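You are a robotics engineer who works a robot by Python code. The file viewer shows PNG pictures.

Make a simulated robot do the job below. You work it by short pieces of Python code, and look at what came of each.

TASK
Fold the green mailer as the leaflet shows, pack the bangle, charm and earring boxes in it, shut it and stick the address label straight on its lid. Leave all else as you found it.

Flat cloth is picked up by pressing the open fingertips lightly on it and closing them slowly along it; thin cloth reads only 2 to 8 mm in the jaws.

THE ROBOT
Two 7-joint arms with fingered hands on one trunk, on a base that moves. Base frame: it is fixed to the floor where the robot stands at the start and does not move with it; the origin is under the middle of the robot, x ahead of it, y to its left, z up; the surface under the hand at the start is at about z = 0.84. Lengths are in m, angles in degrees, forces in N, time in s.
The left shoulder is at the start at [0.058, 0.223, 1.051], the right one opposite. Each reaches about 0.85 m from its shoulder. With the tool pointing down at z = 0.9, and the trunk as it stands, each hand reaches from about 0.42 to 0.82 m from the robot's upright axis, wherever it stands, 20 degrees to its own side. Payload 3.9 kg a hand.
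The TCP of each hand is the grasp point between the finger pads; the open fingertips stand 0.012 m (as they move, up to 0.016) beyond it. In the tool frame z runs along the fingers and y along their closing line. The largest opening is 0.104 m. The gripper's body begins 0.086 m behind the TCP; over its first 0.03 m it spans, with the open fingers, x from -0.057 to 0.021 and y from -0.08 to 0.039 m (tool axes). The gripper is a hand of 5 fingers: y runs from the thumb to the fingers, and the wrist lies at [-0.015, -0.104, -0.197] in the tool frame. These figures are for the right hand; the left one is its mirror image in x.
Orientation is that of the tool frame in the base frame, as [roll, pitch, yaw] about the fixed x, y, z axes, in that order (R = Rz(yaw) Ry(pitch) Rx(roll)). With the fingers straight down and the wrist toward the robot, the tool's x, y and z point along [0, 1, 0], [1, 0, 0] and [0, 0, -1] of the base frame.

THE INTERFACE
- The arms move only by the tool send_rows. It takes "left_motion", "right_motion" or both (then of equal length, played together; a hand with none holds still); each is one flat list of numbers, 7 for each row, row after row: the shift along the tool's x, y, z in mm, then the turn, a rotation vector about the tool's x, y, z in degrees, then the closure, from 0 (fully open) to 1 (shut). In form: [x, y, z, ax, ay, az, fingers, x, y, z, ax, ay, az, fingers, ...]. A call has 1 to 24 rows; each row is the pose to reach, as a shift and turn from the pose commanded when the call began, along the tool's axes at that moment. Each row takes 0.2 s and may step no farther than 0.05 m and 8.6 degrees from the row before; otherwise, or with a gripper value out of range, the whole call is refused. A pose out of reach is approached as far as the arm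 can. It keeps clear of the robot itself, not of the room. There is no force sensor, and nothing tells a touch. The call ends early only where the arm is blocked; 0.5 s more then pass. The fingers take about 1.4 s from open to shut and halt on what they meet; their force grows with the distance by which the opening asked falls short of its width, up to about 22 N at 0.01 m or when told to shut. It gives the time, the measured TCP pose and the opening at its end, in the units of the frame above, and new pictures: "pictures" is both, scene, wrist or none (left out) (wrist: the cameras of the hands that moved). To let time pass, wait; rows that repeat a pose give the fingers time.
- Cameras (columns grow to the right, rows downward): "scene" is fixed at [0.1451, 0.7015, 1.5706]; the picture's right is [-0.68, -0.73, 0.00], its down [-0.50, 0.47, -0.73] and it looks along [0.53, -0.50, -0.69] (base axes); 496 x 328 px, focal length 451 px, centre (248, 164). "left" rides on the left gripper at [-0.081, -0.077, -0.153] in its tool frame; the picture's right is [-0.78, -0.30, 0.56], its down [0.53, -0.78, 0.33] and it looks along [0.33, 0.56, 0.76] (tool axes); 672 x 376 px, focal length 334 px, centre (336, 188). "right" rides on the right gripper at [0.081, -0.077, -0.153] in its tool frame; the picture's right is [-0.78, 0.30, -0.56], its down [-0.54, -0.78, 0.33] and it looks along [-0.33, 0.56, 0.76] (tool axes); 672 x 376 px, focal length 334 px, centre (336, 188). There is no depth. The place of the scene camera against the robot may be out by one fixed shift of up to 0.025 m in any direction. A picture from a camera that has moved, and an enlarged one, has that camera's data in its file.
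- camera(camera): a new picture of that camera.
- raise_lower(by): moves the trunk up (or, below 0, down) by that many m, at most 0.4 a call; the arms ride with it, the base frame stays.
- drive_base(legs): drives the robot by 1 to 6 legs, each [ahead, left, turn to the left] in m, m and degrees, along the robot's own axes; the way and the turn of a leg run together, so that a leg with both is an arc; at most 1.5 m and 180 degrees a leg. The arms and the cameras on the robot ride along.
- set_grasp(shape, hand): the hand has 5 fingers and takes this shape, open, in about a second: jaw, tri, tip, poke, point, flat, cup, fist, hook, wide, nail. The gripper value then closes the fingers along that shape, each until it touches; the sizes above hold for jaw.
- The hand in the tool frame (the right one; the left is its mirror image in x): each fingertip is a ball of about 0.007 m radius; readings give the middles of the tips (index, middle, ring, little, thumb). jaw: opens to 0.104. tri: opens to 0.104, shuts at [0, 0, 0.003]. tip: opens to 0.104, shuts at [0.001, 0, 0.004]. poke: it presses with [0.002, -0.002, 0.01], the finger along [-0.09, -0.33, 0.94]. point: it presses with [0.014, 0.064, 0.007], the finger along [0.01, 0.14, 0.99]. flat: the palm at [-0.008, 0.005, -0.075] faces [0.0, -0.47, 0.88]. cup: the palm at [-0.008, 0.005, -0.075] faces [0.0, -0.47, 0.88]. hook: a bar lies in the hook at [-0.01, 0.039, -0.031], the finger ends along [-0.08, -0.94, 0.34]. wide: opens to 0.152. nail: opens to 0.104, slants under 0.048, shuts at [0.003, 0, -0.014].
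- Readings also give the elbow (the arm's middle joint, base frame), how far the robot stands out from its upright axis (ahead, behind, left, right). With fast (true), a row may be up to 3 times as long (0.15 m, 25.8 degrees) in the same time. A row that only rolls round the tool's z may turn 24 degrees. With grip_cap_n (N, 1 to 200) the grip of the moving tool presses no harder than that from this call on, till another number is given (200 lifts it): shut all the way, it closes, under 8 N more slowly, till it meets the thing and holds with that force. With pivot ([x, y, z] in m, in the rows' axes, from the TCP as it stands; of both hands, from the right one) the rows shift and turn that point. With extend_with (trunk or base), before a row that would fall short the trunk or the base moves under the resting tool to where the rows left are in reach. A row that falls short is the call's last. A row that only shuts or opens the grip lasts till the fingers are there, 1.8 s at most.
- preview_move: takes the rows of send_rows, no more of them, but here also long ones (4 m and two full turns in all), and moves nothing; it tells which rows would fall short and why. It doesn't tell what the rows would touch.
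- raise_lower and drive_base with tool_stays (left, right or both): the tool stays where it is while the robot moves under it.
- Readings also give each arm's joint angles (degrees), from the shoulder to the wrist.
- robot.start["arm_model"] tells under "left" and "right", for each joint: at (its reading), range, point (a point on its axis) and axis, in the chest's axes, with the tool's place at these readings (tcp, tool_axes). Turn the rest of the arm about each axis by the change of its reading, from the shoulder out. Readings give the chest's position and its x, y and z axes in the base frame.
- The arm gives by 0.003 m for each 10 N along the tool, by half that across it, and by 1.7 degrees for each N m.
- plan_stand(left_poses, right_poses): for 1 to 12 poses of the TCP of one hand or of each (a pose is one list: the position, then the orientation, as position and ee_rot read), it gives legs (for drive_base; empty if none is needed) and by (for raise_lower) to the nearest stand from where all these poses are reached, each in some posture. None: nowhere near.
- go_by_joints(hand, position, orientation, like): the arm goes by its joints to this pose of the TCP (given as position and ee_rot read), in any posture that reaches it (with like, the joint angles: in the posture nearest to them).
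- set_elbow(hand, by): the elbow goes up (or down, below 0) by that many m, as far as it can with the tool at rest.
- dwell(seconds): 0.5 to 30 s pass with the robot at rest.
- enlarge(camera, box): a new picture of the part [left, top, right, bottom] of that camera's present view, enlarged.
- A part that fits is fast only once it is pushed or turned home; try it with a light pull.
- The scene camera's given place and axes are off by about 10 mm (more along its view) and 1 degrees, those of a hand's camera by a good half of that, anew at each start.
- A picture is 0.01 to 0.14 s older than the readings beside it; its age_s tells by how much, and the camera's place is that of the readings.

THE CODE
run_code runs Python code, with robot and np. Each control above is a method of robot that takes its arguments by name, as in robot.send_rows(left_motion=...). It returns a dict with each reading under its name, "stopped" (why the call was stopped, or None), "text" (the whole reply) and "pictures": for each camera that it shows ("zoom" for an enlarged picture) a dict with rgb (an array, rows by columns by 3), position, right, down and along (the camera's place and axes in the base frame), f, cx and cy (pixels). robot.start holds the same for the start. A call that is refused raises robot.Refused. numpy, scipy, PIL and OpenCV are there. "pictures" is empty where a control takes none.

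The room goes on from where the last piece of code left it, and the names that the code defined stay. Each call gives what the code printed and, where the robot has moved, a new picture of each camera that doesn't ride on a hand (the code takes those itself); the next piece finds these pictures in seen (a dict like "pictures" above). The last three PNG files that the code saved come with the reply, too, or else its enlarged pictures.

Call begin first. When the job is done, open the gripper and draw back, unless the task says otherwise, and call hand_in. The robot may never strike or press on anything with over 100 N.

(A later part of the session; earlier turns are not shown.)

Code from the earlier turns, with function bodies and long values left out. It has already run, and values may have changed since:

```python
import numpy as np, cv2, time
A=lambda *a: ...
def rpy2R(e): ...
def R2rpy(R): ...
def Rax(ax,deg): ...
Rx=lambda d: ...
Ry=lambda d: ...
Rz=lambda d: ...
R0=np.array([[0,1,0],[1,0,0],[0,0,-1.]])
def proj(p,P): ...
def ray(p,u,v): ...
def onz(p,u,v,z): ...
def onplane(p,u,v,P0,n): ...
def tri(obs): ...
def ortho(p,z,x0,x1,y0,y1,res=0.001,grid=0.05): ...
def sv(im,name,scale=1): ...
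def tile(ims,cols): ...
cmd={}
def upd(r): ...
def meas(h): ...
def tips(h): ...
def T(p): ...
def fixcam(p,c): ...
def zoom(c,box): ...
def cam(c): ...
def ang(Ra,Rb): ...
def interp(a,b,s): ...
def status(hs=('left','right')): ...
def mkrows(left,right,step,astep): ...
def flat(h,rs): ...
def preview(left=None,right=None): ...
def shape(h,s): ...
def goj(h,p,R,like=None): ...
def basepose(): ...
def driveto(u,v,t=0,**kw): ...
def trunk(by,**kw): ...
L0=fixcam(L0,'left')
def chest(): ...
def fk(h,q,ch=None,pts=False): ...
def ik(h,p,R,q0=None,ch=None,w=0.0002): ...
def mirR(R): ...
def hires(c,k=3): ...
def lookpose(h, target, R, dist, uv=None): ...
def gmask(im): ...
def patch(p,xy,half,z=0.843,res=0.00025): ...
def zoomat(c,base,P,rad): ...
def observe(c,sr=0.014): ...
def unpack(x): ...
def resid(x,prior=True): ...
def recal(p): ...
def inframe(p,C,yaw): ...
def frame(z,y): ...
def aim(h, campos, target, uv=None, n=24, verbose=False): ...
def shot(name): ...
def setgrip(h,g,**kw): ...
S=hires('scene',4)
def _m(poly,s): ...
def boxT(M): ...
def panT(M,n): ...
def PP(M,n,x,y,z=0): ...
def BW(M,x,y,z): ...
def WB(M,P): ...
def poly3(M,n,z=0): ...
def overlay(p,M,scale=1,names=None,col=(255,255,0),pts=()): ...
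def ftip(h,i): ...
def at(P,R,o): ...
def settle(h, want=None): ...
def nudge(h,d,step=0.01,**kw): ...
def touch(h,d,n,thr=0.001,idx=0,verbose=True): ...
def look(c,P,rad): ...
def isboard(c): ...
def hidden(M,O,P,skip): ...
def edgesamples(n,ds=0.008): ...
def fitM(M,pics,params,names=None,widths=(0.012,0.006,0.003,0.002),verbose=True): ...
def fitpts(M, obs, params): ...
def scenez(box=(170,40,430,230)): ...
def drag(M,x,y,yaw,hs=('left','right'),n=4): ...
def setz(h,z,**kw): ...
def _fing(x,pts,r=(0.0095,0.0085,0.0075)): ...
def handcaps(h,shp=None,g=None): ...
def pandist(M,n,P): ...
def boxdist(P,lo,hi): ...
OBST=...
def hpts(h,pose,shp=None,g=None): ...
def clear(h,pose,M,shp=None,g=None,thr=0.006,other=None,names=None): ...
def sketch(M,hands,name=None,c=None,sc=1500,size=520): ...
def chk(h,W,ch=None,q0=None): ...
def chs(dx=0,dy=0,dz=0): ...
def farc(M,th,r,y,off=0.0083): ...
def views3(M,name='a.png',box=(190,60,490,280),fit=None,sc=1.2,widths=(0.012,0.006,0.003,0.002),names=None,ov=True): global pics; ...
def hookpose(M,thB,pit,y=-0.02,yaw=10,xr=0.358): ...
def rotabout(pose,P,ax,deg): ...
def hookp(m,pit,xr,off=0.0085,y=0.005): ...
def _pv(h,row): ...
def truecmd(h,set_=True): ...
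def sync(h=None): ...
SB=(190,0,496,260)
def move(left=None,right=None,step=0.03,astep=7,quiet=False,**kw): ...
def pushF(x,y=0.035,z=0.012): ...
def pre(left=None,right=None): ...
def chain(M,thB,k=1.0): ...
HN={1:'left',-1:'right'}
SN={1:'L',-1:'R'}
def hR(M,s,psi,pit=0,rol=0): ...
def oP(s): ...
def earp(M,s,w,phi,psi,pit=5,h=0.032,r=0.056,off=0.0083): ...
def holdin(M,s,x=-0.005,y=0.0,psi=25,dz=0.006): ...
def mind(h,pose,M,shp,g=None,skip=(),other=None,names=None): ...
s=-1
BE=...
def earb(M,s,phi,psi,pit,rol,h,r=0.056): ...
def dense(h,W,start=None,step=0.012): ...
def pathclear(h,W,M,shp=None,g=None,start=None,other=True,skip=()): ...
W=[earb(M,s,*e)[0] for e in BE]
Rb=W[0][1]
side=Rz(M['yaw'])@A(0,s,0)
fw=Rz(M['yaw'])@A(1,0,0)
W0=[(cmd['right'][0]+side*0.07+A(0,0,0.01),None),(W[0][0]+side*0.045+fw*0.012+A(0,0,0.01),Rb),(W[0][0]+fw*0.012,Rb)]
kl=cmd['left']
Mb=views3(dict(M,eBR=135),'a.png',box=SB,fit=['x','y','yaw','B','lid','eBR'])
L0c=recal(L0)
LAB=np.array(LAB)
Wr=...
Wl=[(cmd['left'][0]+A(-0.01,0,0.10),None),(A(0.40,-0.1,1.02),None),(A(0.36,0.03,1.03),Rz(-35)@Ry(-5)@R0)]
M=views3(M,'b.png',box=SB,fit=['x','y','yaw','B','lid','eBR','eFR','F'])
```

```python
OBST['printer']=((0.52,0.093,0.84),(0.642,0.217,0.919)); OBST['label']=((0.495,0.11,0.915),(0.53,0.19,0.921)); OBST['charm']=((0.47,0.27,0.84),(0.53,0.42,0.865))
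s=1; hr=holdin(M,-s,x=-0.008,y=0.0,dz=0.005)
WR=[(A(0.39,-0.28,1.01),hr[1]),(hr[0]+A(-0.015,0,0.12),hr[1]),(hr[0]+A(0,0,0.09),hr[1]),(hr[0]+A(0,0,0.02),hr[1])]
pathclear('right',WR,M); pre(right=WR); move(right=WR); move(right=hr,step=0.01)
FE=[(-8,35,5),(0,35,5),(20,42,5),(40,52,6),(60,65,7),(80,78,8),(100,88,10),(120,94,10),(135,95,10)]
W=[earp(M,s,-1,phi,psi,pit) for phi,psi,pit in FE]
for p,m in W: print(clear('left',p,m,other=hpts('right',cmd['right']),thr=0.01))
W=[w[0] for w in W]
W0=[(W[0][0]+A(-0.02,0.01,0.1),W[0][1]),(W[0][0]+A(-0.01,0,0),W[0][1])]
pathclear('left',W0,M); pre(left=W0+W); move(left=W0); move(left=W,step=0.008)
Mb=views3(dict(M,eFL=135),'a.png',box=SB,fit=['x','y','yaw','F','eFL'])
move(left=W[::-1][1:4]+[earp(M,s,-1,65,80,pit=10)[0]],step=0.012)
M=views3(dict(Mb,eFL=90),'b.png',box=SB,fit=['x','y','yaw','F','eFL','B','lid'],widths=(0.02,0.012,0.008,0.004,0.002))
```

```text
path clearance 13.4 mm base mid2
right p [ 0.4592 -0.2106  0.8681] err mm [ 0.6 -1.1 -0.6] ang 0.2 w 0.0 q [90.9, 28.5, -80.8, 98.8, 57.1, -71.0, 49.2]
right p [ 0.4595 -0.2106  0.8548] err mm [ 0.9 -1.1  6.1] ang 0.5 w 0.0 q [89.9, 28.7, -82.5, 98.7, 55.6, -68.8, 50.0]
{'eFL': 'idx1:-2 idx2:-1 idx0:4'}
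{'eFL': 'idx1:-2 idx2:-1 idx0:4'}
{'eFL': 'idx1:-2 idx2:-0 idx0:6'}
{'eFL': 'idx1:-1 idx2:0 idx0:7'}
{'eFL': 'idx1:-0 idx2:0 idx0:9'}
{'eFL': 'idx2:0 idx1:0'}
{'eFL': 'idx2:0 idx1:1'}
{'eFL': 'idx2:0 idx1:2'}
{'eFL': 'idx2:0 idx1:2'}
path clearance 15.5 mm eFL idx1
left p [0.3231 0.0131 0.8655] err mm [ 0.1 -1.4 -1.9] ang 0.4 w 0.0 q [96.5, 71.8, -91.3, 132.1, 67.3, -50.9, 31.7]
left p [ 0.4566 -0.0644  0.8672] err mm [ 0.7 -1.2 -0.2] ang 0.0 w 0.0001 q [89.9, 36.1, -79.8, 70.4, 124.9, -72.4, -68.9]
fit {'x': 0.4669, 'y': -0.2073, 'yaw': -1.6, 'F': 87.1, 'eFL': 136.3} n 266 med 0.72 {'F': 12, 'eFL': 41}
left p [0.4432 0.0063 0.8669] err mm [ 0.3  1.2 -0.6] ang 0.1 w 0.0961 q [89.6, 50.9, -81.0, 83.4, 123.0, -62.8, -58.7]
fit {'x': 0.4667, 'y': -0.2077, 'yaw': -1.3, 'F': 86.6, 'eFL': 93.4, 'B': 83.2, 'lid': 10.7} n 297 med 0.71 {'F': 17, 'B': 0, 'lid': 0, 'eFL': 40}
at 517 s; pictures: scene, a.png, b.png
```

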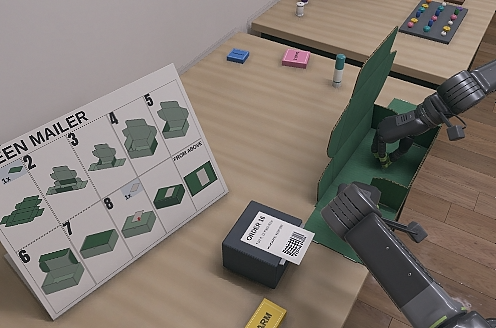

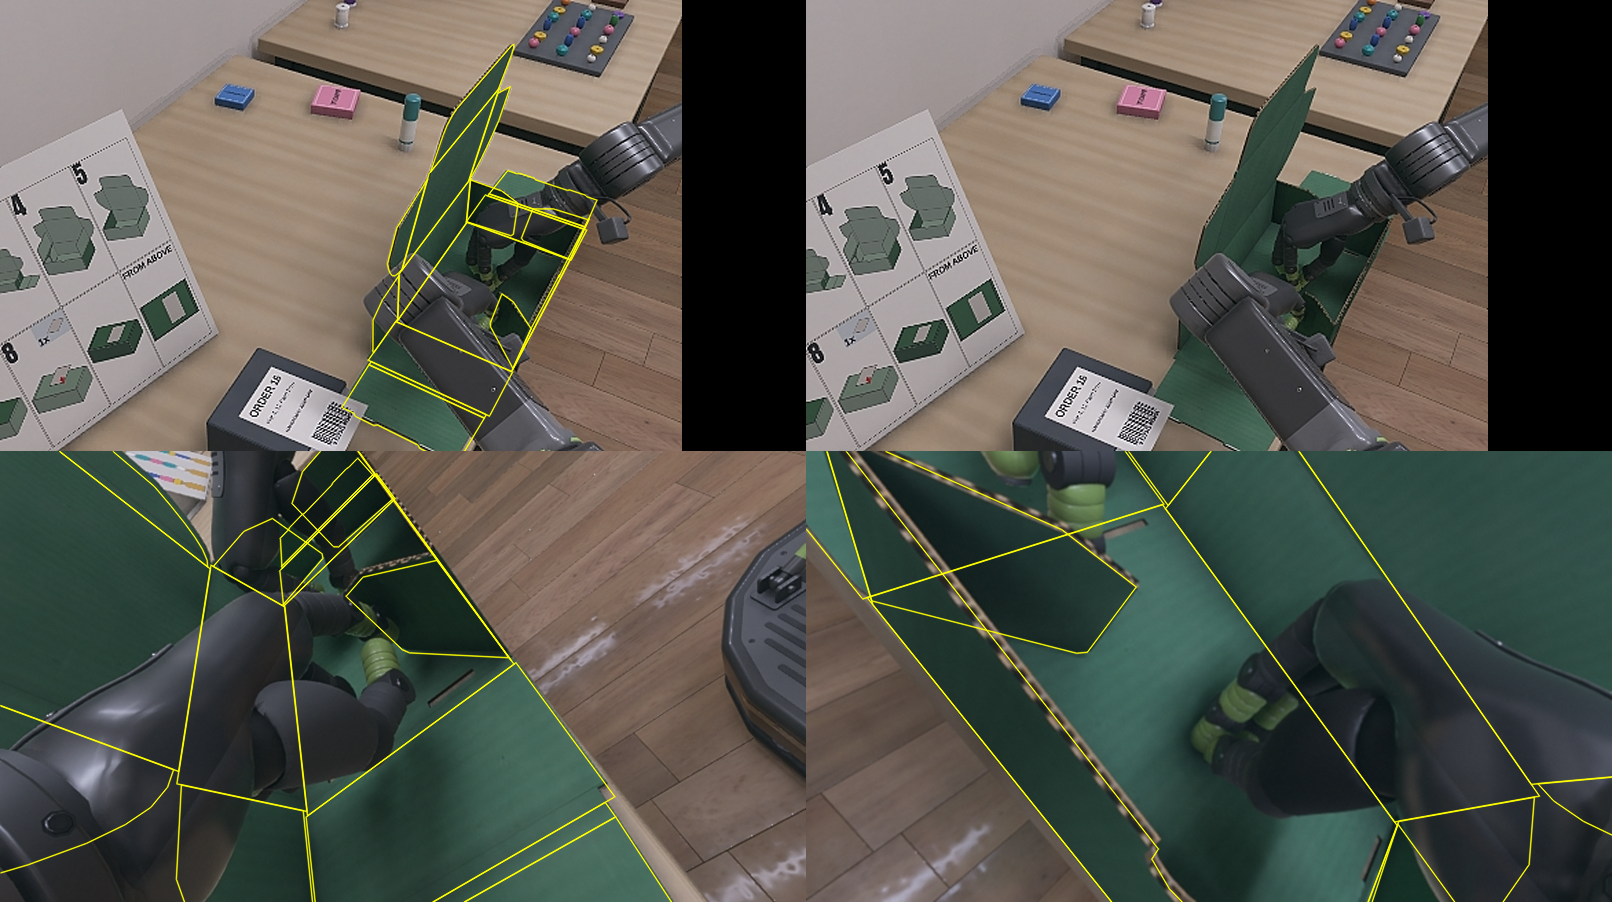

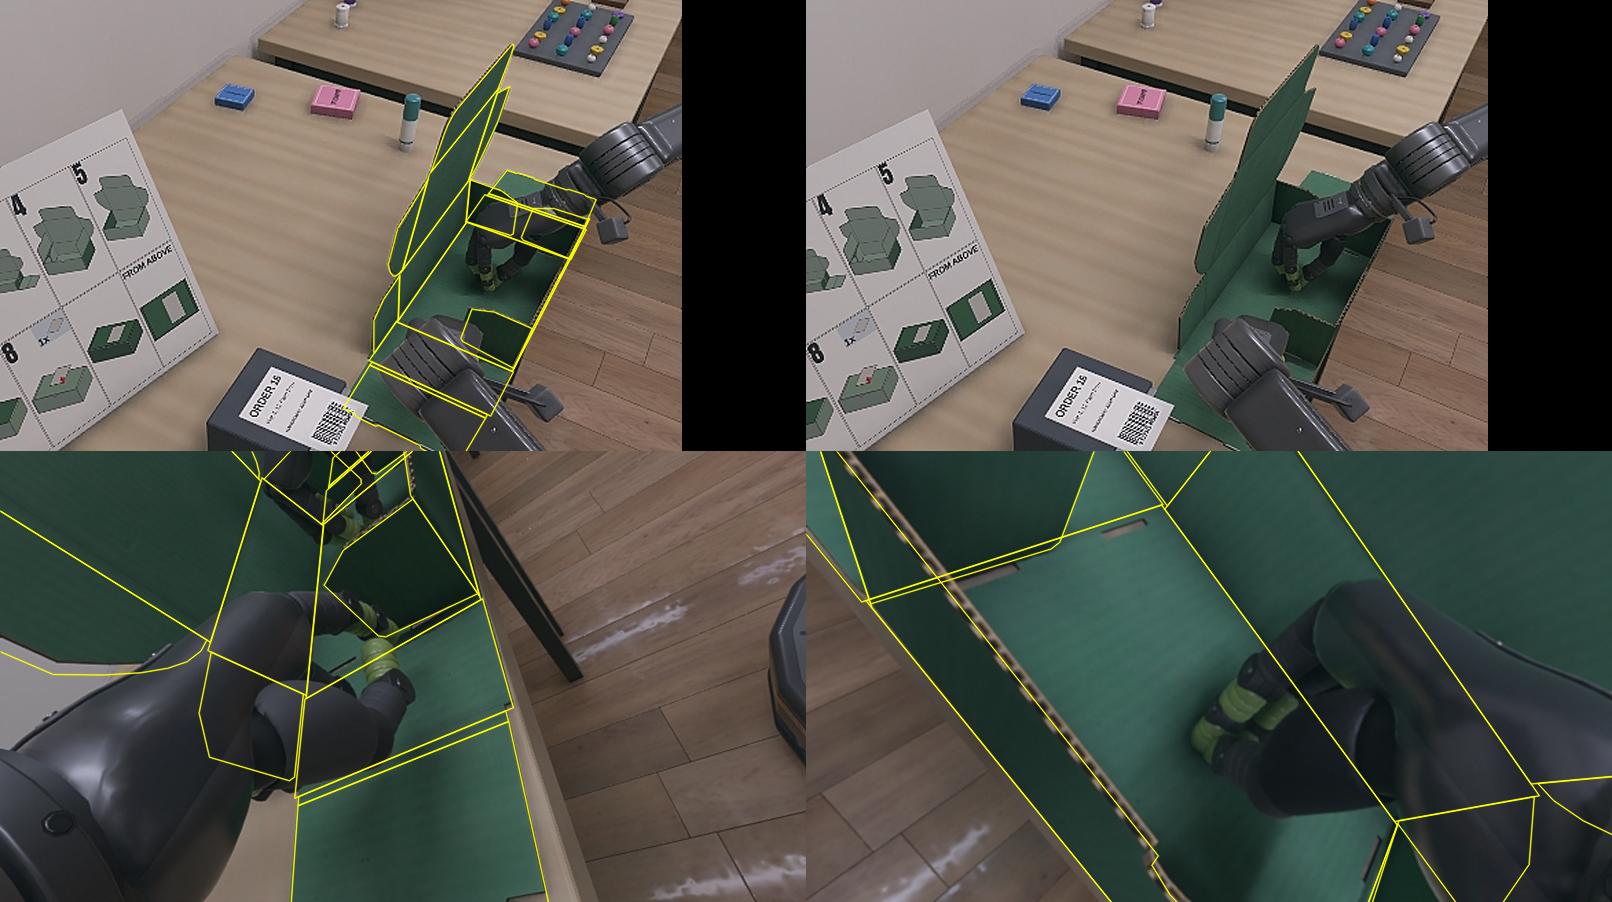

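```python
BE=[(-8,80,10,15,.037),(0,80,10,15,.037),(20,80,14,15,.036),(40,78,20,15,.036),(70,72,24,15,.038),(85,71,25,15,.039),(100,70,25,15,.04),(120,70,29,15,.04),(135,70,31,15,.04)]
W=[earb(M,s,*e) for e in BE]
for p,m in W: print(clear('left',p,m,other=hpts('right',cmd['right']),thr=0.015))
W=[w[0] for w in W]
Rb=W[0][1]; side=Rz(M['yaw'])@A(0,s,0); fw=Rz(M['yaw'])@A(1,0,0)
W0=[(cmd['left'][0]+side*0.055+A(0,0,0.03),cmd['left'][1]),(W[0][0]+side*0.04+fw*0.01+A(0,0,0.03),Rb),(W[0][0]+fw*0.01+A(0,0,0.005),Rb)]
pathclear('left',W0,M)
```

```text
{'eBL': 'idx2:0 idx1:0 idx0:7'}
{'eBL': 'idx2:0 idx1:1 idx0:8'}
{'eBL': 'idx2:0 idx1:2 idx0:11'}
{'eBL': 'idx2:0 idx1:3', 'printer': 'palm:11 flange:12 th0:12', 'label': 'flange:11'}
{'eBL': 'idx2:0 idx1:5', 'printer': 'palm:9 flange:10', 'label': 'flange:2 wrist:13 palm:13'}
{'eBL': 'idx2:0 idx1:6', 'printer': 'palm:13 flange:14', 'label': 'flange:1 wrist:13'}
{'eBL': 'idx2:0 idx1:6', 'label': 'flange:6'}
{'eBL': 'idx2:0 idx1:5', 'printer': 'flange:13', 'label': 'flange:2 wrist:2'}
{'eBL': 'idx2:0 idx1:5', 'printer': 'flange:9 wrist:10', 'label': 'wrist:-8 flange:2'}
path clearance 3.6 mm printer lit1
at 517 s; pictures: none, as the robot has not moved
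```

```python
oth=hpts('right',cmd['right'])
for phi in(-8,20,45,70,100,120,135):
    res=[]
    for psi in((70,80,90) if phi<50 else (45,55,65,75)):
        for pit in(0,8,16,24,32):
            for rol in(0,15):
                p,m=earb(M,1,phi,psi,pit,rol,0.04)
                d=mind('left',p,m,'point',skip=[('eBL',['idx0','idx1','idx2'])],other=oth,names=['eBL','eFL','wL','lid','B','oL','iL','F']); res.append((float(round(d[0]*1000,1)),psi,pit,rol,d[1],str(d[2])))
    print(phi,sorted(res,reverse=True)[:7])
```

```text
-8 [(11.0, 90, 16, 15, 'eBL', 'th2'), (10.9, 70, 16, 0, 'eBL', 'th2'), (10.5, 90, 16, 0, 'eBL', 'th2'), (10.2, 80, 16, 0, 'eBL', 'th2'), (10.1, 80, 16, 15, 'eBL', 'th2'), (10.1, 70, 16, 15, 'eBL', 'th2'), (8.8, 90, 8, 15, 'eBL', 'th2')]
20 [(17.9, 90, 16, 15, 'eBL', 'th2'), (16.2, 90, 16, 0, 'eBL', 'th2'), (15.9, 90, 8, 15, 'eBL', 'th2'), (15.4, 80, 16, 15, 'eBL', 'th2'), (14.4, 90, 0, 15, 'eBL', 'th2'), (14.0, 80, 16, 0, 'eBL', 'th2'), (13.5, 90, 8, 0, 'eBL', 'th2')]
45 [(25.5, 90, 16, 15, 'eBL', 'th2'), (23.7, 90, 16, 0, 'eBL', 'th2'), (23.5, 90, 8, 15, 'eBL', 'th2'), (22.8, 80, 16, 15, 'eBL', 'th2'), (21.0, 80, 16, 0, 'eBL', 'th2'), (20.8, 80, 8, 15, 'eBL', 'th2'), (20.1, 70, 16, 15, 'eBL', 'th2')]
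70 [(27.3, 75, 16, 15, 'label', 'flange'), (27.3, 75, 16, 0, 'eBL', 'th2'), (26.5, 65, 24, 0, 'eBL', 'th2'), (26.4, 65, 16, 15, 'eBL', 'th2'), (24.8, 55, 32, 0, 'eBL', 'th2'), (24.6, 65, 16, 0, 'eBL', 'th2'), (24.5, 65, 8, 15, 'eBL', 'th2')]
100 [(24.1, 65, 16, 15, 'eFL', 'idx2'), (24.1, 55, 16, 15, 'eFL', 'idx2'), (24.1, 55, 8, 15, 'eFL', 'idx2'), (24.0, 55, 24, 15, 'eFL', 'idx2'), (23.1, 55, 32, 15, 'oL', 'ring1'), (22.8, 65, 16, 0, 'eFL', 'idx1'), (22.4, 65, 24, 0, 'eFL', 'idx1')]
120 [(17.6, 65, 24, 15, 'eFL', 'th2'), (14.9, 65, 16, 15, 'wL', 'palm'), (14.7, 65, 32, 0, 'eFL', 'th2'), (14.4, 65, 24, 0, 'eFL', 'th2'), (14.2, 55, 8, 15, 'eFL', 'th2'), (14.1, 65, 16, 0, 'eFL', 'th2'), (12.6, 75, 24, 15, 'printer', 'flange')]
135 [(15.0, 65, 24, 15, 'wL', 'palm'), (14.3, 65, 32, 0, 'eFL', 'th2'), (13.2, 65, 24, 0, 'wL', 'palm'), (11.3, 55, 16, 15, 'eFL', 'th1'), (9.4, 55, 24, 15, 'eFL', 'th1'), (7.6, 55, 8, 0, 'eFL', 'th1'), (7.4, 55, 32, 15, 'eFL', 'th1')]
at 517 s; pictures: none, as the robot has not moved
```

```python
BE=[(-8,80,13,10,.04),(0,80,13,10,.04),(20,80,14,12,.04),(45,78,15,12,.04),(70,70,16,12,.04),(85,67,16,14,.04),(100,65,17,15,.04),(120,64,22,15,.04),(134,64,23,15,.04)]
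W=[earb(M,s,*e)[0] for e in BE]; Rb=W[0][1]
W0=[(cmd['left'][0]+side*0.045+A(0,0,0.035),cmd['left'][1]),(W[0][0]+side*0.032+fw*0.008+A(0,0,0.035),Rb),(W[0][0]+fw*0.01+side*0.005+A(0,0,0.008),Rb)]
d=pathclear('left',W0,M); assert d>0.007
move(left=W0[0],step=0.015); kr=cmd['right']
driveto(-0.03,-0.17,0,tool_stays='both'); move(right=kr,step=0.005)
pre(left=W0[1:]+W); move(left=W0[1:],step=0.012); move(left=W,step=0.008)
Mb=views3(dict(M,eBL=134),'a.png',box=SB,fit=['x','y','yaw','B','lid','eBL'])
move(left=W[::-1][1:5],step=0.012)
M=views3(dict(Mb,eBL=90),'b.png',box=SB,fit=['x','y','yaw','B','lid','eBL','eFL','F'],widths=(0.02,0.012,0.008,0.004,0.002))
```

```text
path clearance 10.8 mm eBL idx2
left p [0.4437 0.0479 0.9028] err mm [-0.2 -2.2  0.3] ang 0.2 w 0.0961 q [93.2, 54.1, -80.1, 80.1, 126.3, -69.6, -61.6]
left true-cmd mm [0.  0.1 0.9] deg 0.04
right true-cmd mm [-1.   0.3 -0.9] deg 0.09
base [-0.0308 -0.1694  0.1   ] None
right p [ 0.4594 -0.21    0.854 ] err mm [ 0.8 -0.4  5.3] ang 0.6 w 0.0 q [89.0, 33.9, -82.7, 115.7, 52.0, -75.0, 60.5]
left p [0.5791 0.0313 0.8711] err mm [-0.3  0.5 -0.6] ang 0.2 w 0.0961 q [89.9, 35.2, -76.7, 47.6, 129.2, -81.7, -68.4]
left p [ 0.4845 -0.0675  0.8603] err mm [-1.2 -0.7  0.3] ang 0.3 w 0.096 q [81.8, 53.6, -80.9, 97.1, 125.2, -39.3, -36.9]
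fit {'x': 0.468, 'y': -0.208, 'yaw': -1.4, 'B': 85.8, 'lid': 10.0, 'eBL': 132.8} n 294 med 0.76 {'B': 0, 'lid': 0, 'eBL': 36}
left p [ 0.49   -0.0016  0.8668] err mm [-1.3  0.1 -1.2] ang 0.3 w 0.096 q [86.1, 55.1, -80.2, 88.7, 128.4, -56.4, -46.8]
fit {'x': 0.4667, 'y': -0.2074, 'yaw': -1.4, 'B': 82.6, 'lid': 10.2, 'eBL': 89.4, 'eFL': 93.9, 'F': 85.9} n 311 med 0.73 {'F': 15, 'B': 0, 'lid': 0, 'eBL': 42, 'eFL': 49}
at 534 s; pictures: scene, a.png, b.png
```

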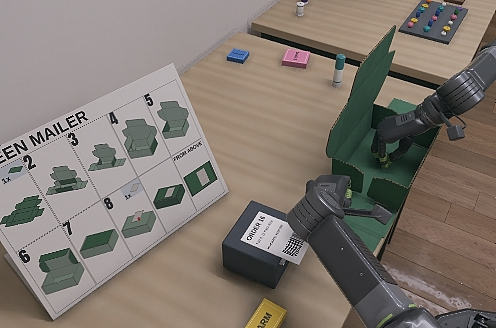

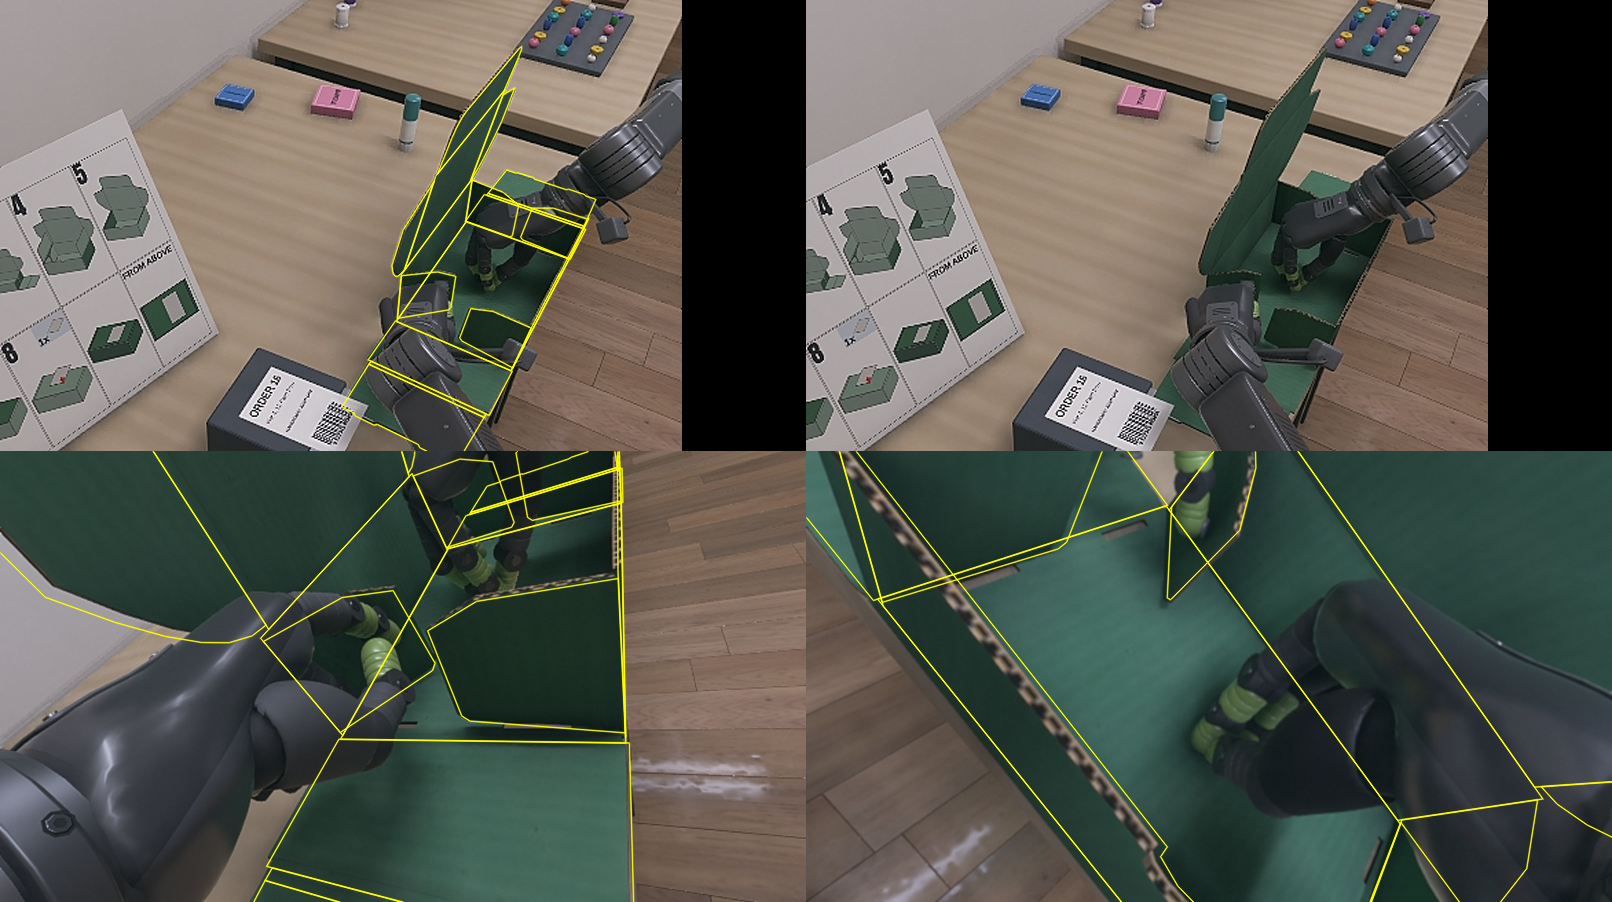

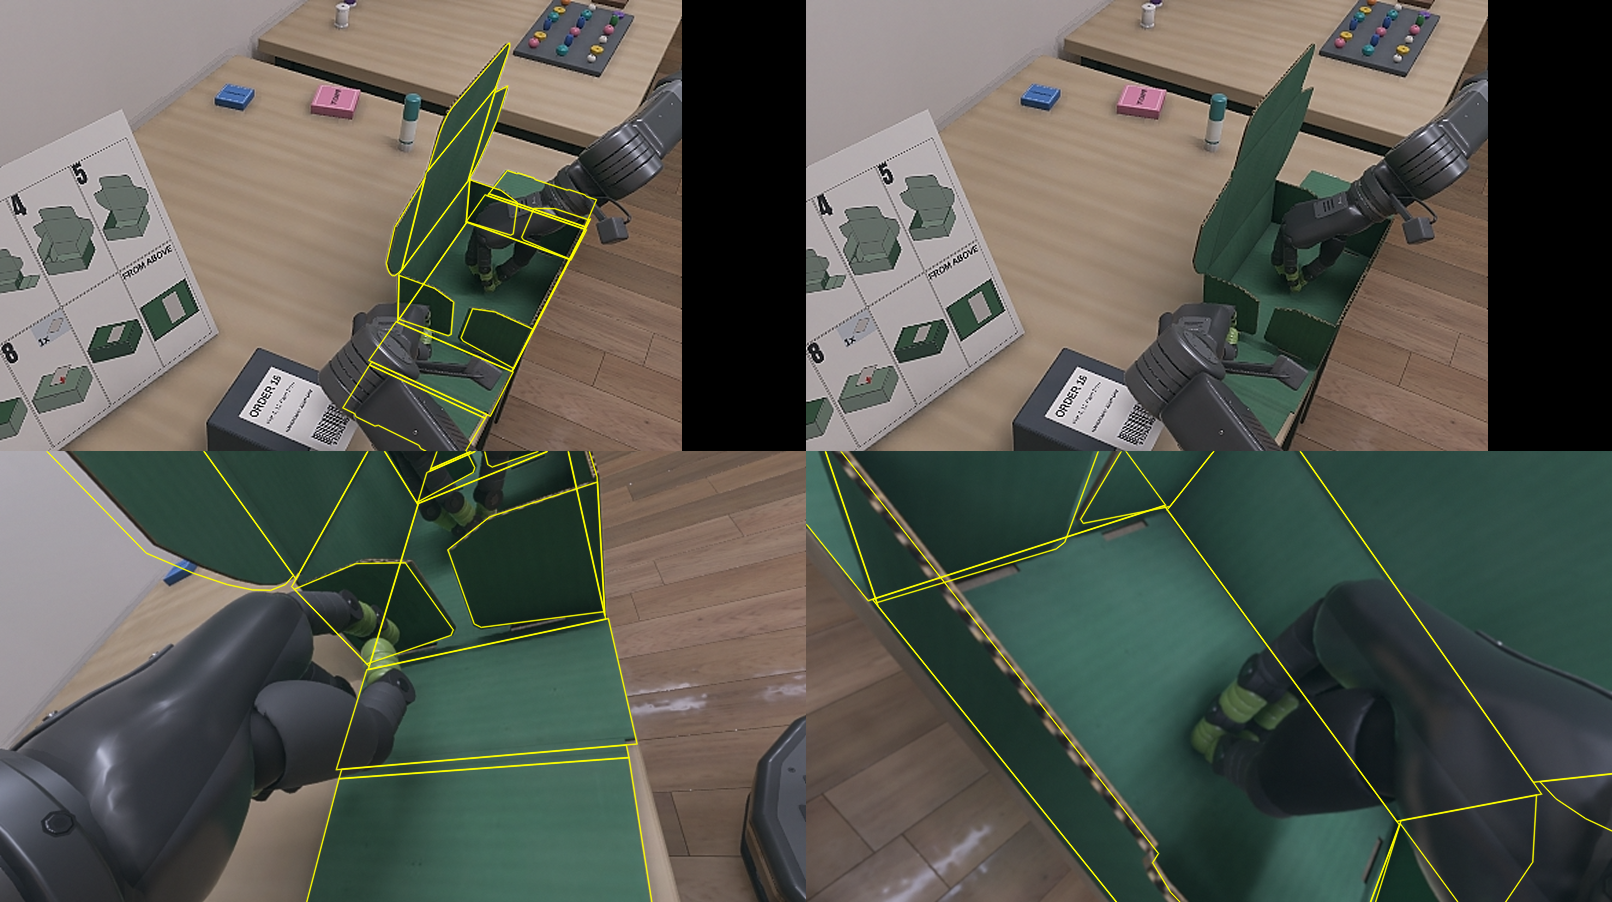

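```python
Wl=[(cmd['left'][0]+A(-0.04,0.01,0.05),cmd['left'][1]),(A(0.40,0.04,1.05),Rz(-50)@Ry(-10)@R0)]
pathclear('left',Wl,M); move(left=Wl)
Wr=[(cmd['right'][0]+A(-0.01,0,0.10),cmd['right'][1]),(A(0.39,-0.3,1.02),cmd['right'][1]),(A(0.38,-0.45,1.05),Rz(45)@Ry(-10)@R0)]
move(right=Wr,step=0.02)
driveto(-0.15,-0.215,0)
shape('left','jaw');shape('right','jaw')
move(left=(A(0.36,-0.0,1.05),Rz(-45)@Ry(-12)@R0),right=(A(0.36,-0.42,1.05),Rz(45)@Ry(-12)@R0))
ALL=['x','y','yaw','F','B','lid','tuck','wL','wR','eFL','eFR','eBL','eBR']
pics=[scenez((280,10,480,260)),hires('left',2),hires('right',2)]
M=fitM(M,pics,ALL,widths=(0.012,0.008,0.005,0.003,0.002))
sv(overlay(pics[1],M),'a.png');sv(overlay(pics[2],M),'b.png');sv(overlay(pics[0],M,2),'c.png')
for n,sg in(('wL',1),('wR',-1)): print([np.round(WB(M,PP(M,n,x,y*sg)),4) for x,y in((0.185,0.157),(0.218,0.179),(0.24,0.179),(0.24,0.1215))])
```

```text
path clearance 19.8 mm eBL idx2
left p [0.3974 0.0417 1.0496] err mm [-2.6  1.7 -0.4] ang 0.2 w 0.096 q [109.8, 72.8, -71.9, 119.6, 107.4, -66.2, 1.3]
right p [ 0.3794 -0.4509  1.0501] err mm [-0.6 -0.9  0.1] ang 0.5 w 0.0 q [92.3, 82.2, -52.8, 119.8, 109.0, -70.3, -3.4]
left true-cmd mm [1.4 0.9 0.1] deg 0.06
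right true-cmd mm [ 0.1  1.4 -0. ] deg 0.22
base [-0.1489 -0.2157 -0.4   ] None
left p [ 0.3603 -0.001   1.0498] err mm [ 0.3 -1.  -0.2] ang 0.2 w 0.1018 q [106.1, 64.9, -73.0, 106.7, 101.4, -63.4, -0.1]
right p [ 0.3615 -0.4199  1.0494] err mm [ 1.5  0.1 -0.6] ang 0.2 w 0.099 q [93.5, 59.4, -56.4, 106.9, 94.4, -70.4, 2.9]
fit {'x': 0.4665, 'y': -0.2072, 'yaw': -1.6, 'F': 86.2, 'B': 82.9, 'lid': 9.6, 'tuck': 3.3, 'wL': -0.7, 'wR': -0.8, 'eFL': 94.2, 'eFR': 90.4, 'eBL': 90.9, 'eBR': 92.2} n 581 med 0.68 {'F': 52, 'B': 0, 'lid': 0, 'tuck': 53, 'eBL': 53, 'eFL': 53, 'wL': 39, 'eBR': 61, 'eFR': 41, 'wR': 36}
[array([0.085 , 0.157 , 0.1095]), array([0.0838, 0.179 , 0.1425]), array([0.0829, 0.179 , 0.1645]), array([0.0822, 0.1215, 0.1644])]
[array([ 0.0851, -0.157 ,  0.1095]), array([ 0.084 , -0.179 ,  0.1425]), array([ 0.083 , -0.179 ,  0.1645]), array([ 0.0822, -0.1215,  0.1644])]
at 547 s; pictures: scene, a.png, b.png, c.png
```

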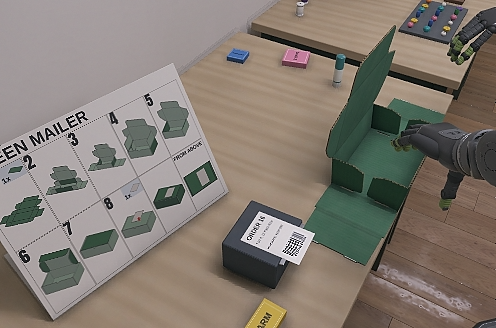

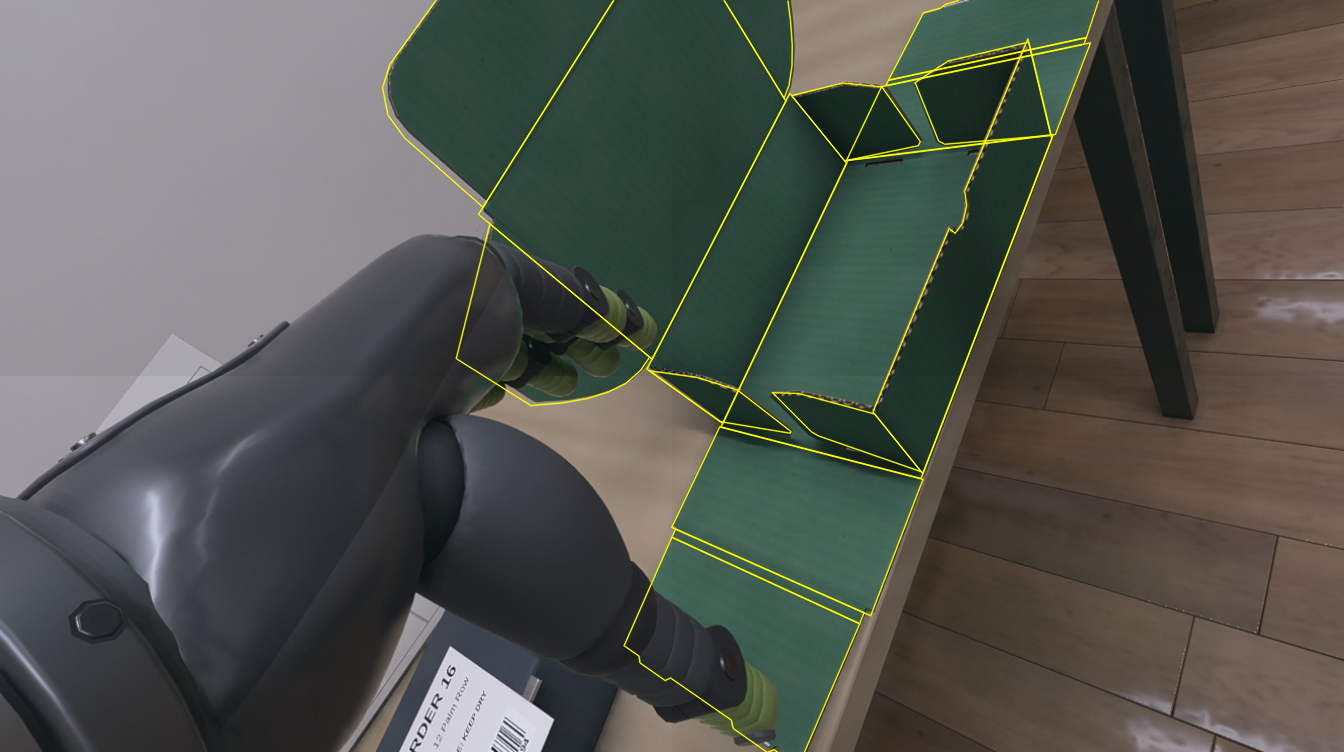

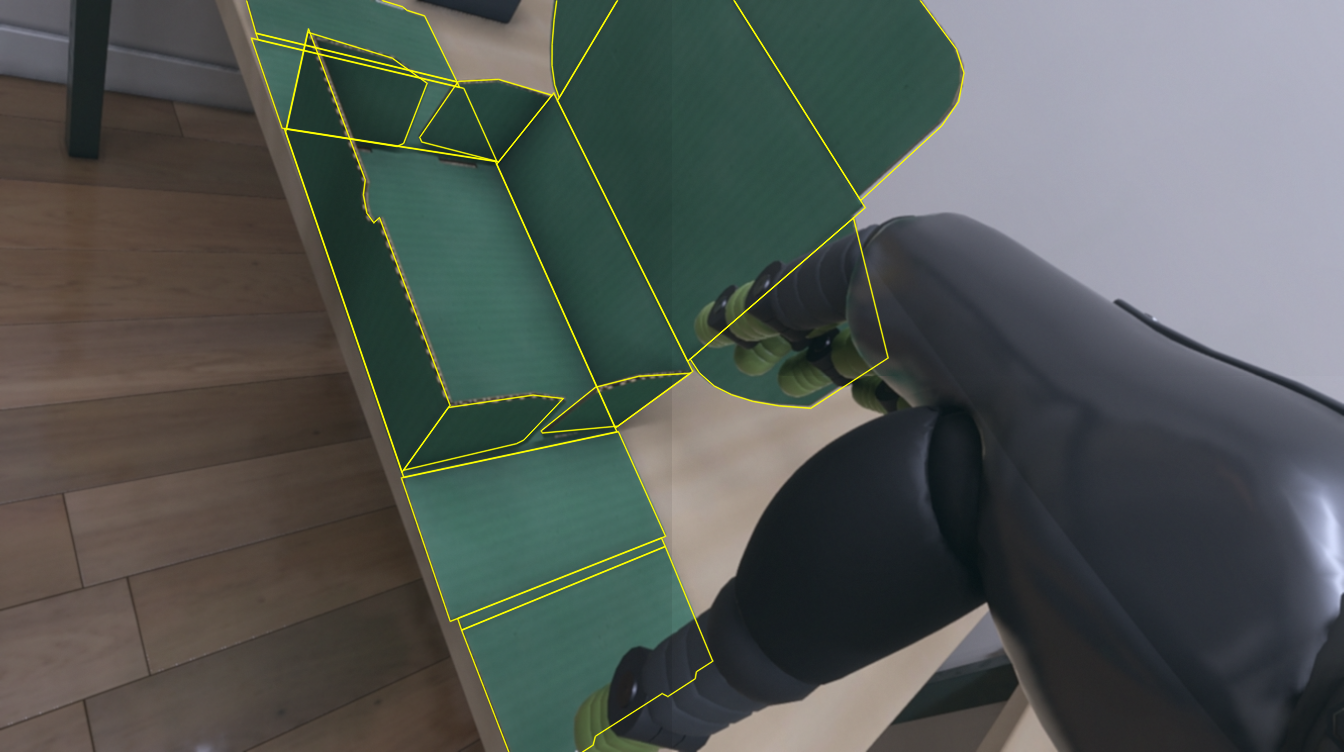

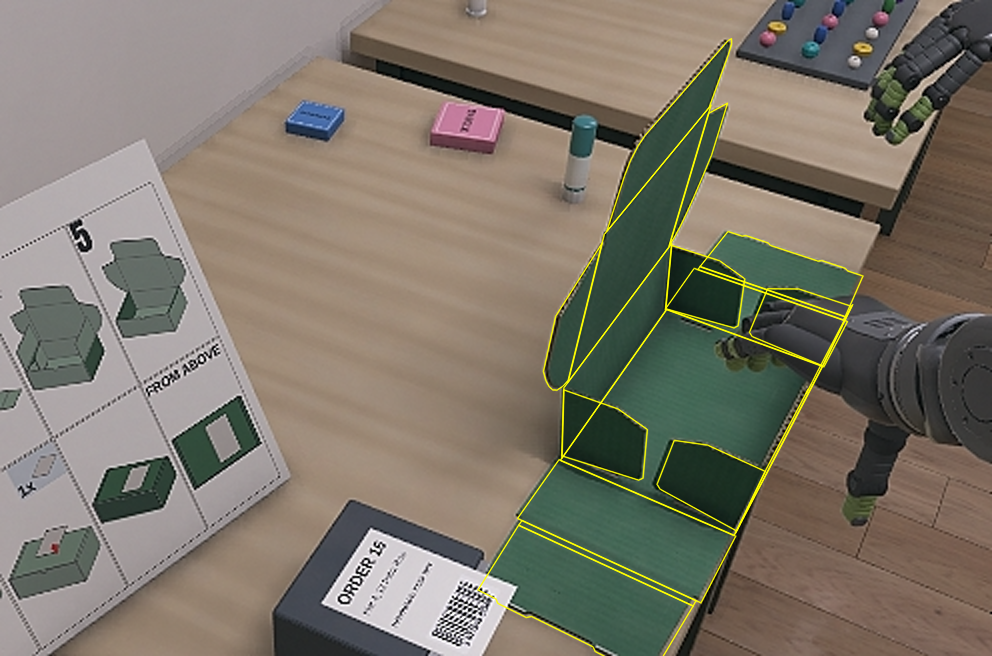

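```python
shape('left','point');shape('right','point')
def pullp(s,x,z): return at(BW(M,x,0.22*s,z),hR(M,s,15,0),oP(s))
for s in(1,-1): pathclear(HN[s],[pullp(s,0.09,0.09),pullp(s,0.09,0.02)],M)
pre(left=[pullp(1,0.09,0.09),pullp(1,0.09,0.004)],right=[pullp(-1,0.09,0.09),pullp(-1,0.09,0.004)])
move(left=pullp(1,0.09,0.09),right=pullp(-1,0.09,0.09))
move(left=pullp(1,0.09,0.0035),right=pullp(-1,0.09,0.0035),step=0.012)
Mn=dict(M,x=0.447,yaw=0)
move(left=at(BW(Mn,0.078,0.22,0.0035),cmd['left'][1],oP(1)),right=at(BW(Mn,0.078,-0.22,0.0035),cmd['right'][1],oP(-1)),step=0.004)
move(left=[(cmd['left'][0]+A(0.004,0,0),None),(cmd['left'][0]+A(0.004,0,0.04),None),(cmd['left'][0]+A(-0.08,0,0.15),None)],right=[(cmd['right'][0]+A(0.004,0,0),None),(cmd['right'][0]+A(0.004,0,0.04),None),(cmd['right'][0]+A(-0.08,0,0.15),None)],step=0.02)
SB=(250,20,496,290)
M=views3(Mn,'a.png',box=SB,fit=['x','y','yaw','F','B','lid'])
```

```text
path clearance 1.0 mm printer lit1
path clearance 14.2 mm table idx2
left p [0.5048 0.0417 0.9301] err mm [-0.3 -0.3 -1.1] ang 0.1 w 0.0959 q [102.2, 46.7, -86.6, 78.5, 80.9, -61.4, 17.9]
right p [ 0.4909 -0.4585  0.9311] err mm [-0.5 -0.4 -0.1] ang 0.2 w 0.0001 q [91.6, 44.9, -69.9, 84.1, 68.7, -70.9, 24.2]
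left p [0.505  0.042  0.8462] err mm [-0.2  0.1  1.5] ang 0.3 w 0.0 q [92.6, 47.0, -87.9, 79.0, 74.9, -52.1, 20.1]
right p [ 0.4925 -0.4572  0.8465] err mm [1.1 0.9 1.8] ang 0.8 w 0.0001 q [82.7, 45.3, -72.5, 84.3, 63.0, -60.9, 26.2]
left p [0.4693 0.0441 0.8453] err mm [ 1.7 -0.3  0.6] ang 0.4 w 0.0 q [93.8, 53.0, -90.0, 89.7, 72.0, -52.2, 26.3]
right p [ 0.4662 -0.4546  0.845 ] err mm [0.2 1.1 0.3] ang 0.4 w 0.0959 q [82.4, 48.9, -73.6, 91.6, 61.7, -61.9, 30.8]
left p [0.3861 0.044  0.9931] err mm [-1.6 -0.5 -1.6] ang 0.2 w 0.0 q [109.0, 61.7, -82.4, 105.9, 82.0, -72.8, 29.9]
right p [ 0.3862 -0.4548  0.9927] err mm [ 0.2  0.9 -2. ] ang 0.3 w 0.0 q [96.3, 56.0, -66.0, 107.3, 73.8, -81.8, 35.5]
fit {'x': 0.4461, 'y': -0.2072, 'yaw': -0.5, 'F': 86.8, 'B': 83.4, 'lid': 8.6} n 453 med 0.97 {'F': 32, 'B': 0, 'lid': 0}
at 560 s; pictures: scene, a.png
```

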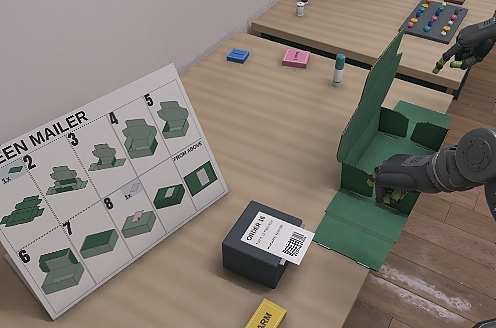

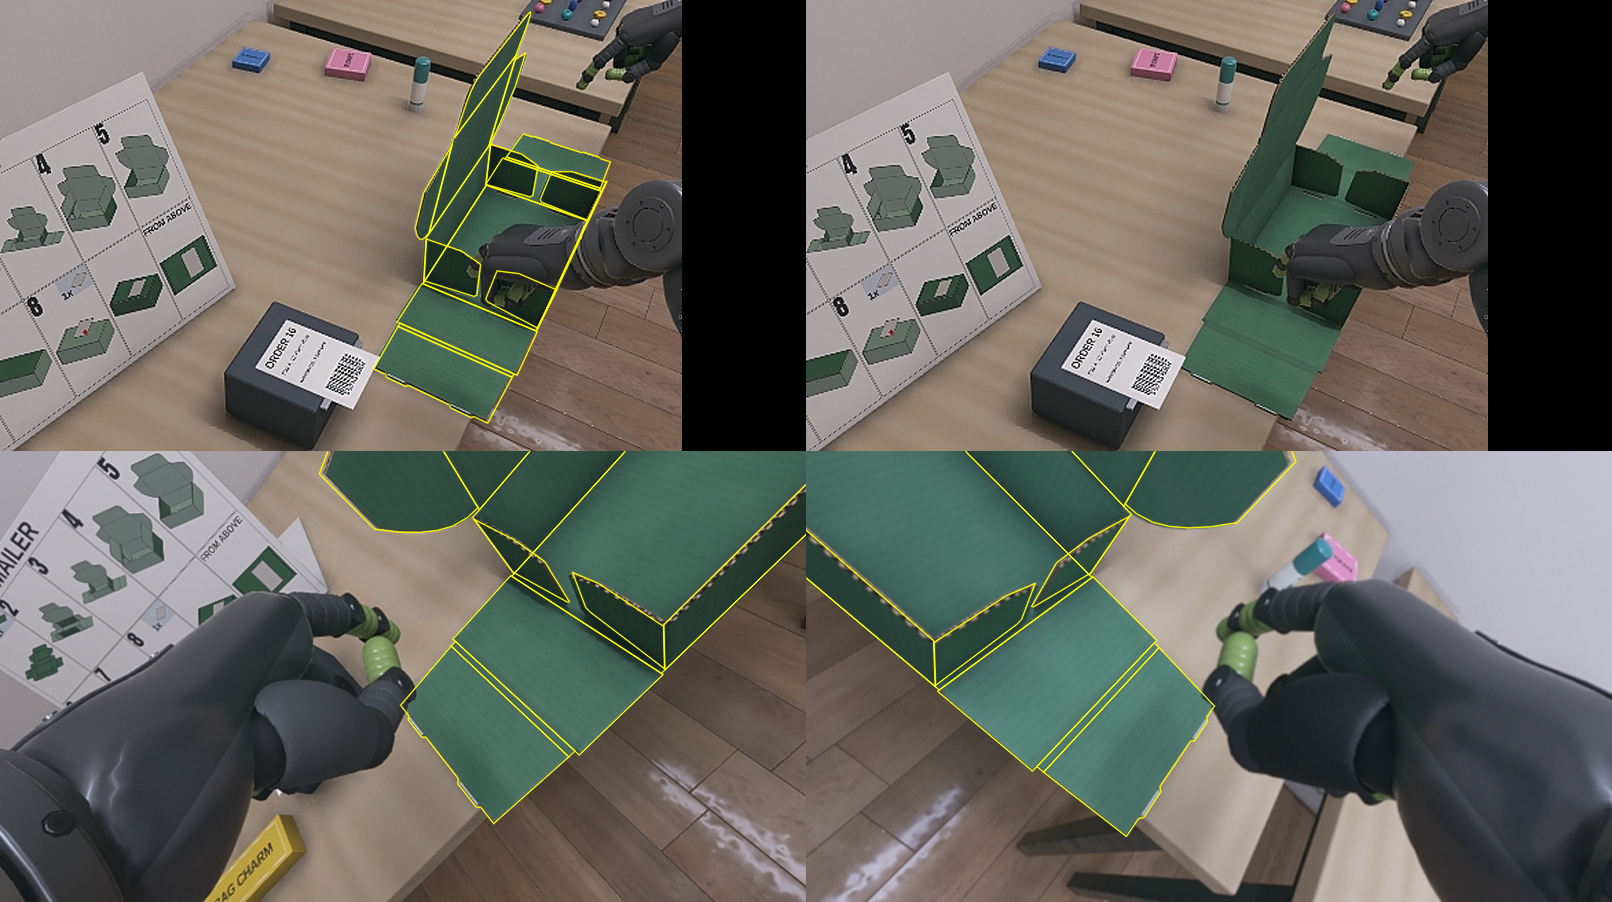

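```python
def oF(s): return A(-0.0122*s,0.0932,-0.0203)
def sidep(M,s,th,x,r=0.058,psi=8,pit=45,shp='flat'):
    n='o'+SN[s]; m=dict(M); m[n]=th; R=hR(M,s,psi,pit); nrm=panT(m,n)[0][:,2]
    p=at(PP(m,n,x,s*(0.1215+r),-0.02),R,oF(s))[0]
    for it in range(4):
        P,rr,N=hpts(HN[s],(p,R),shp); d=min((pandist(m,k+SN[s],P)-rr).min() for k in 'osi'); p=p+nrm*d*0.95
    return (p,R),m
s=-1
SP=[(0,-0.074),(8,-0.074),(15,-0.074),(25,-0.068),(35,-0.06),(50,-0.052),(65,-0.052),(80,-0.052),(90,-0.052)]
hl=holdin(M,-s,x=0.0,y=-0.02,dz=0.005)
W=[sidep(M,s,th,x) for th,x in SP]
for (p,m),e in zip(W,SP): print(e,np.round(hpts('right',p,'flat')[0][:,0].max(),3),clear('right',p,m,'flat',other=hpts('left',hl,'jaw',1),thr=0.01),clear('left',hl,m,'jaw',1,thr=0.012))
chk('right',[w[0] for w in W[::2]],chs(-0.04,-0.03,0)); chk('left',[hl],chs(-0.04,-0.03,0))
```

```text
(0, -0.074) 0.383 {'oR': 'mid1:0 mid2:2 idx2:7', 'sR': 'mid1:1 mid2:2', 'iR': 'mid1:1 mid2:2 ring1:8', 'table': 'mid2:4'} {'base': 'mid2:-7 th2:-6 idx2:-6', 'table': 'mid2:-3 idx2:-2 th2:-2'}
(8, -0.074) 0.383 {'oR': 'mid1:0 mid2:2 idx2:3', 'sR': 'mid1:1 mid2:1', 'iR': 'mid1:1 mid2:2', 'table': 'mid2:4'} {'base': 'mid2:-7 th2:-6 idx2:-6', 'table': 'mid2:-3 idx2:-2 th2:-2'}
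(15, -0.074) 0.383 {'oR': 'mid1:0 idx2:0 mid2:2', 'sR': 'mid1:0 mid2:1', 'iR': 'mid1:1 mid2:2', 'table': 'mid2:9'} {'base': 'mid2:-7 th2:-6 idx2:-6', 'table': 'mid2:-3 idx2:-2 th2:-2'}
(25, -0.068) 0.389 {'oR': 'idx1:0 idx2:0 mid1:4', 'sR': 'mid1:3 mid2:5', 'iR': 'mid1:3 mid2:5'} {'base': 'mid2:-7 th2:-6 idx2:-6', 'table': 'mid2:-3 idx2:-2 th2:-2'}
(35, -0.06) 0.397 {'oR': 'idx1:0 idx2:2 mid1:9', 'sR': 'mid1:9 idx1:10', 'iR': 'mid1:9'} {'base': 'mid2:-7 th2:-6 idx2:-6', 'table': 'mid2:-3 idx2:-2 th2:-2'}
(50, -0.052) 0.405 {'oR': 'idx1:0 idx2:1 idx0:9', 'sR': 'idx1:9'} {'base': 'mid2:-7 th2:-6 idx2:-6', 'table': 'mid2:-3 idx2:-2 th2:-2'}
(65, -0.052) 0.406 {'oR': 'idx1:0 idx2:0 idx0:10', 'sR': 'idx1:10'} {'base': 'mid2:-7 th2:-6 idx2:-6', 'table': 'mid2:-3 idx2:-2 th2:-2'}
(80, -0.052) 0.406 {'oR': 'idx2:0 idx1:0'} {'base': 'mid2:-7 th2:-6 idx2:-6', 'table': 'mid2:-3 idx2:-2 th2:-2'}
(90, -0.052) 0.406 {'F': 'idx1:6', 'eFR': 'idx2:3 idx1:4', 'oR': 'idx2:0 idx1:1'} {'base': 'mid2:-7 th2:-6 idx2:-6', 'table': 'mid2:-3 idx2:-2 th2:-2'}
   [ 0.321 -0.405  0.747] [ 51.  51. -90. 117. -43. -64. 105.] 
   [ 0.321 -0.405  0.769] [ 53.  53. -89. 121. -40. -64. 102.] 
   [ 0.335 -0.4    0.788] [ 56.  52. -88. 121. -35. -64. 100.] 
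   [ 0.343 -0.379  0.812] [ 59.  49. -87. 122. -30. -67.  95.] 
   [ 0.343 -0.355  0.821] [ 60.  45. -86. 122. -28. -70.  92.] 
   [ 0.446 -0.227  0.849] [ 94.  21. -90.  77.  65. -57.  38.]
at 560 s; pictures: none, as the robot has not moved
```

```python
move(left=(A(0.36,-0.03,1.04),Rz(-25)@R0),right=(A(0.33,-0.45,1.04),Rz(10)@Ry(-25)@R0))
shape('left','jaw'); setgrip('left',1); shape('right','flat')
driveto(-0.19,-0.245,0)
def sethold(h,hp):
    W=[(BW(M,-0.09,WB(M,hp[0])[1],0.17),hp[1]),(hp[0]+A(-0.012,0,0.12),hp[1]),(hp[0]+A(0,0,0.08),hp[1]),(hp[0]+A(0,0,0.025),hp[1])]
    assert pathclear(h,W,M)>0.006; pre(**{h:W+[hp]}); move(**{h:W},quiet=True); move(**{h:hp},step=0.01)
sethold('left',hl)
SP=[(0,-0.078),(8,-0.078),(15,-0.077),(25,-0.07),(35,-0.062),(50,-0.052),(65,-0.052),(80,-0.052),(90,-0.052)]
W=[sidep(M,s,th,x)[0] for th,x in SP]; Rs=W[0][1]
W0=[(W[0][0]+A(-0.05,-0.02,0.2),Rs),(W[0][0]+A(-0.045,0,0.05),Rs),(W[0][0]+A(-0.04,0,-0.012),Rs),(W[0][0]+A(0,0,-0.012),Rs)]
assert pathclear('right',W0,M)>0.005; pre(right=W0+W)
move(right=W0[:3]); move(right=W0[3],step=0.01); move(right=W[:6],step=0.006)
Mb=views3(dict(M,oR=48),'a.png',box=SB,fit=['x','y','yaw','oR','iR'],widths=(0.02,0.012,0.008,0.004,0.002)); status(['left'])
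```

```text
left p [ 0.3595 -0.0314  1.0384] err mm [-0.5 -1.4 -1.6] ang 0.3 w 0.0 q [111.4, 53.9, -78.6, 108.4, 85.9, -77.4, 32.3]
right p [ 0.3305 -0.4515  1.0384] err mm [ 0.5 -1.5 -1.6] ang 0.2 w 0.0 q [90.9, 71.8, -60.7, 134.8, 55.2, -69.8, 55.7]
left true-cmd mm [ 0.1  1.1 -0.8] deg 0.06
right true-cmd mm [ 0.6 -0.7  0.6] deg 0.13
base [-0.1907 -0.2463 -0.2   ] None
path clearance 18.4 mm base mid2
left p [ 0.4494 -0.2269  0.8543] err mm [3.4 0.3 5.6] ang 0.5 w 0.0 q [93.6, 20.0, -89.4, 75.8, 65.2, -56.9, 37.0]
path clearance 7.6 mm table mid2
right hand would fall short: row 1, 2, 3, 4 (row 1: joint 4 at its end (1 is at the shoulder); short by 0.008 m and 2.0 degrees; another posture of the arm reaches the last pose; with extend_with the robot looks for a place from which the rows are in reach)
right fingertips at the last pose, as now bent (base frame): [[0.47, -0.216, 0.907], [0.488, -0.232, 0.91], [0.488, -0.256, 0.906], [0.476, -0.286, 0.9], [0.418, -0.208, 0.893]]
Traceback (most recent call last):
  File "code79", line 12, in <module>
    assert pathclear('right',W0,M)>0.005; pre(right=W0+W)
                                          ~~~^^^^^^^^^^^^
  File "code57", line 6, in pre
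    if 'every row is in reach' not in r['text']: print(r['text']); raise RuntimeError('out of reach')
                                                                   ^^^^^^^^^^^^^^^^^^^^^^^^^^^^^^^^^^
RuntimeError: out of reach
at 577 s; pictures: scene
```

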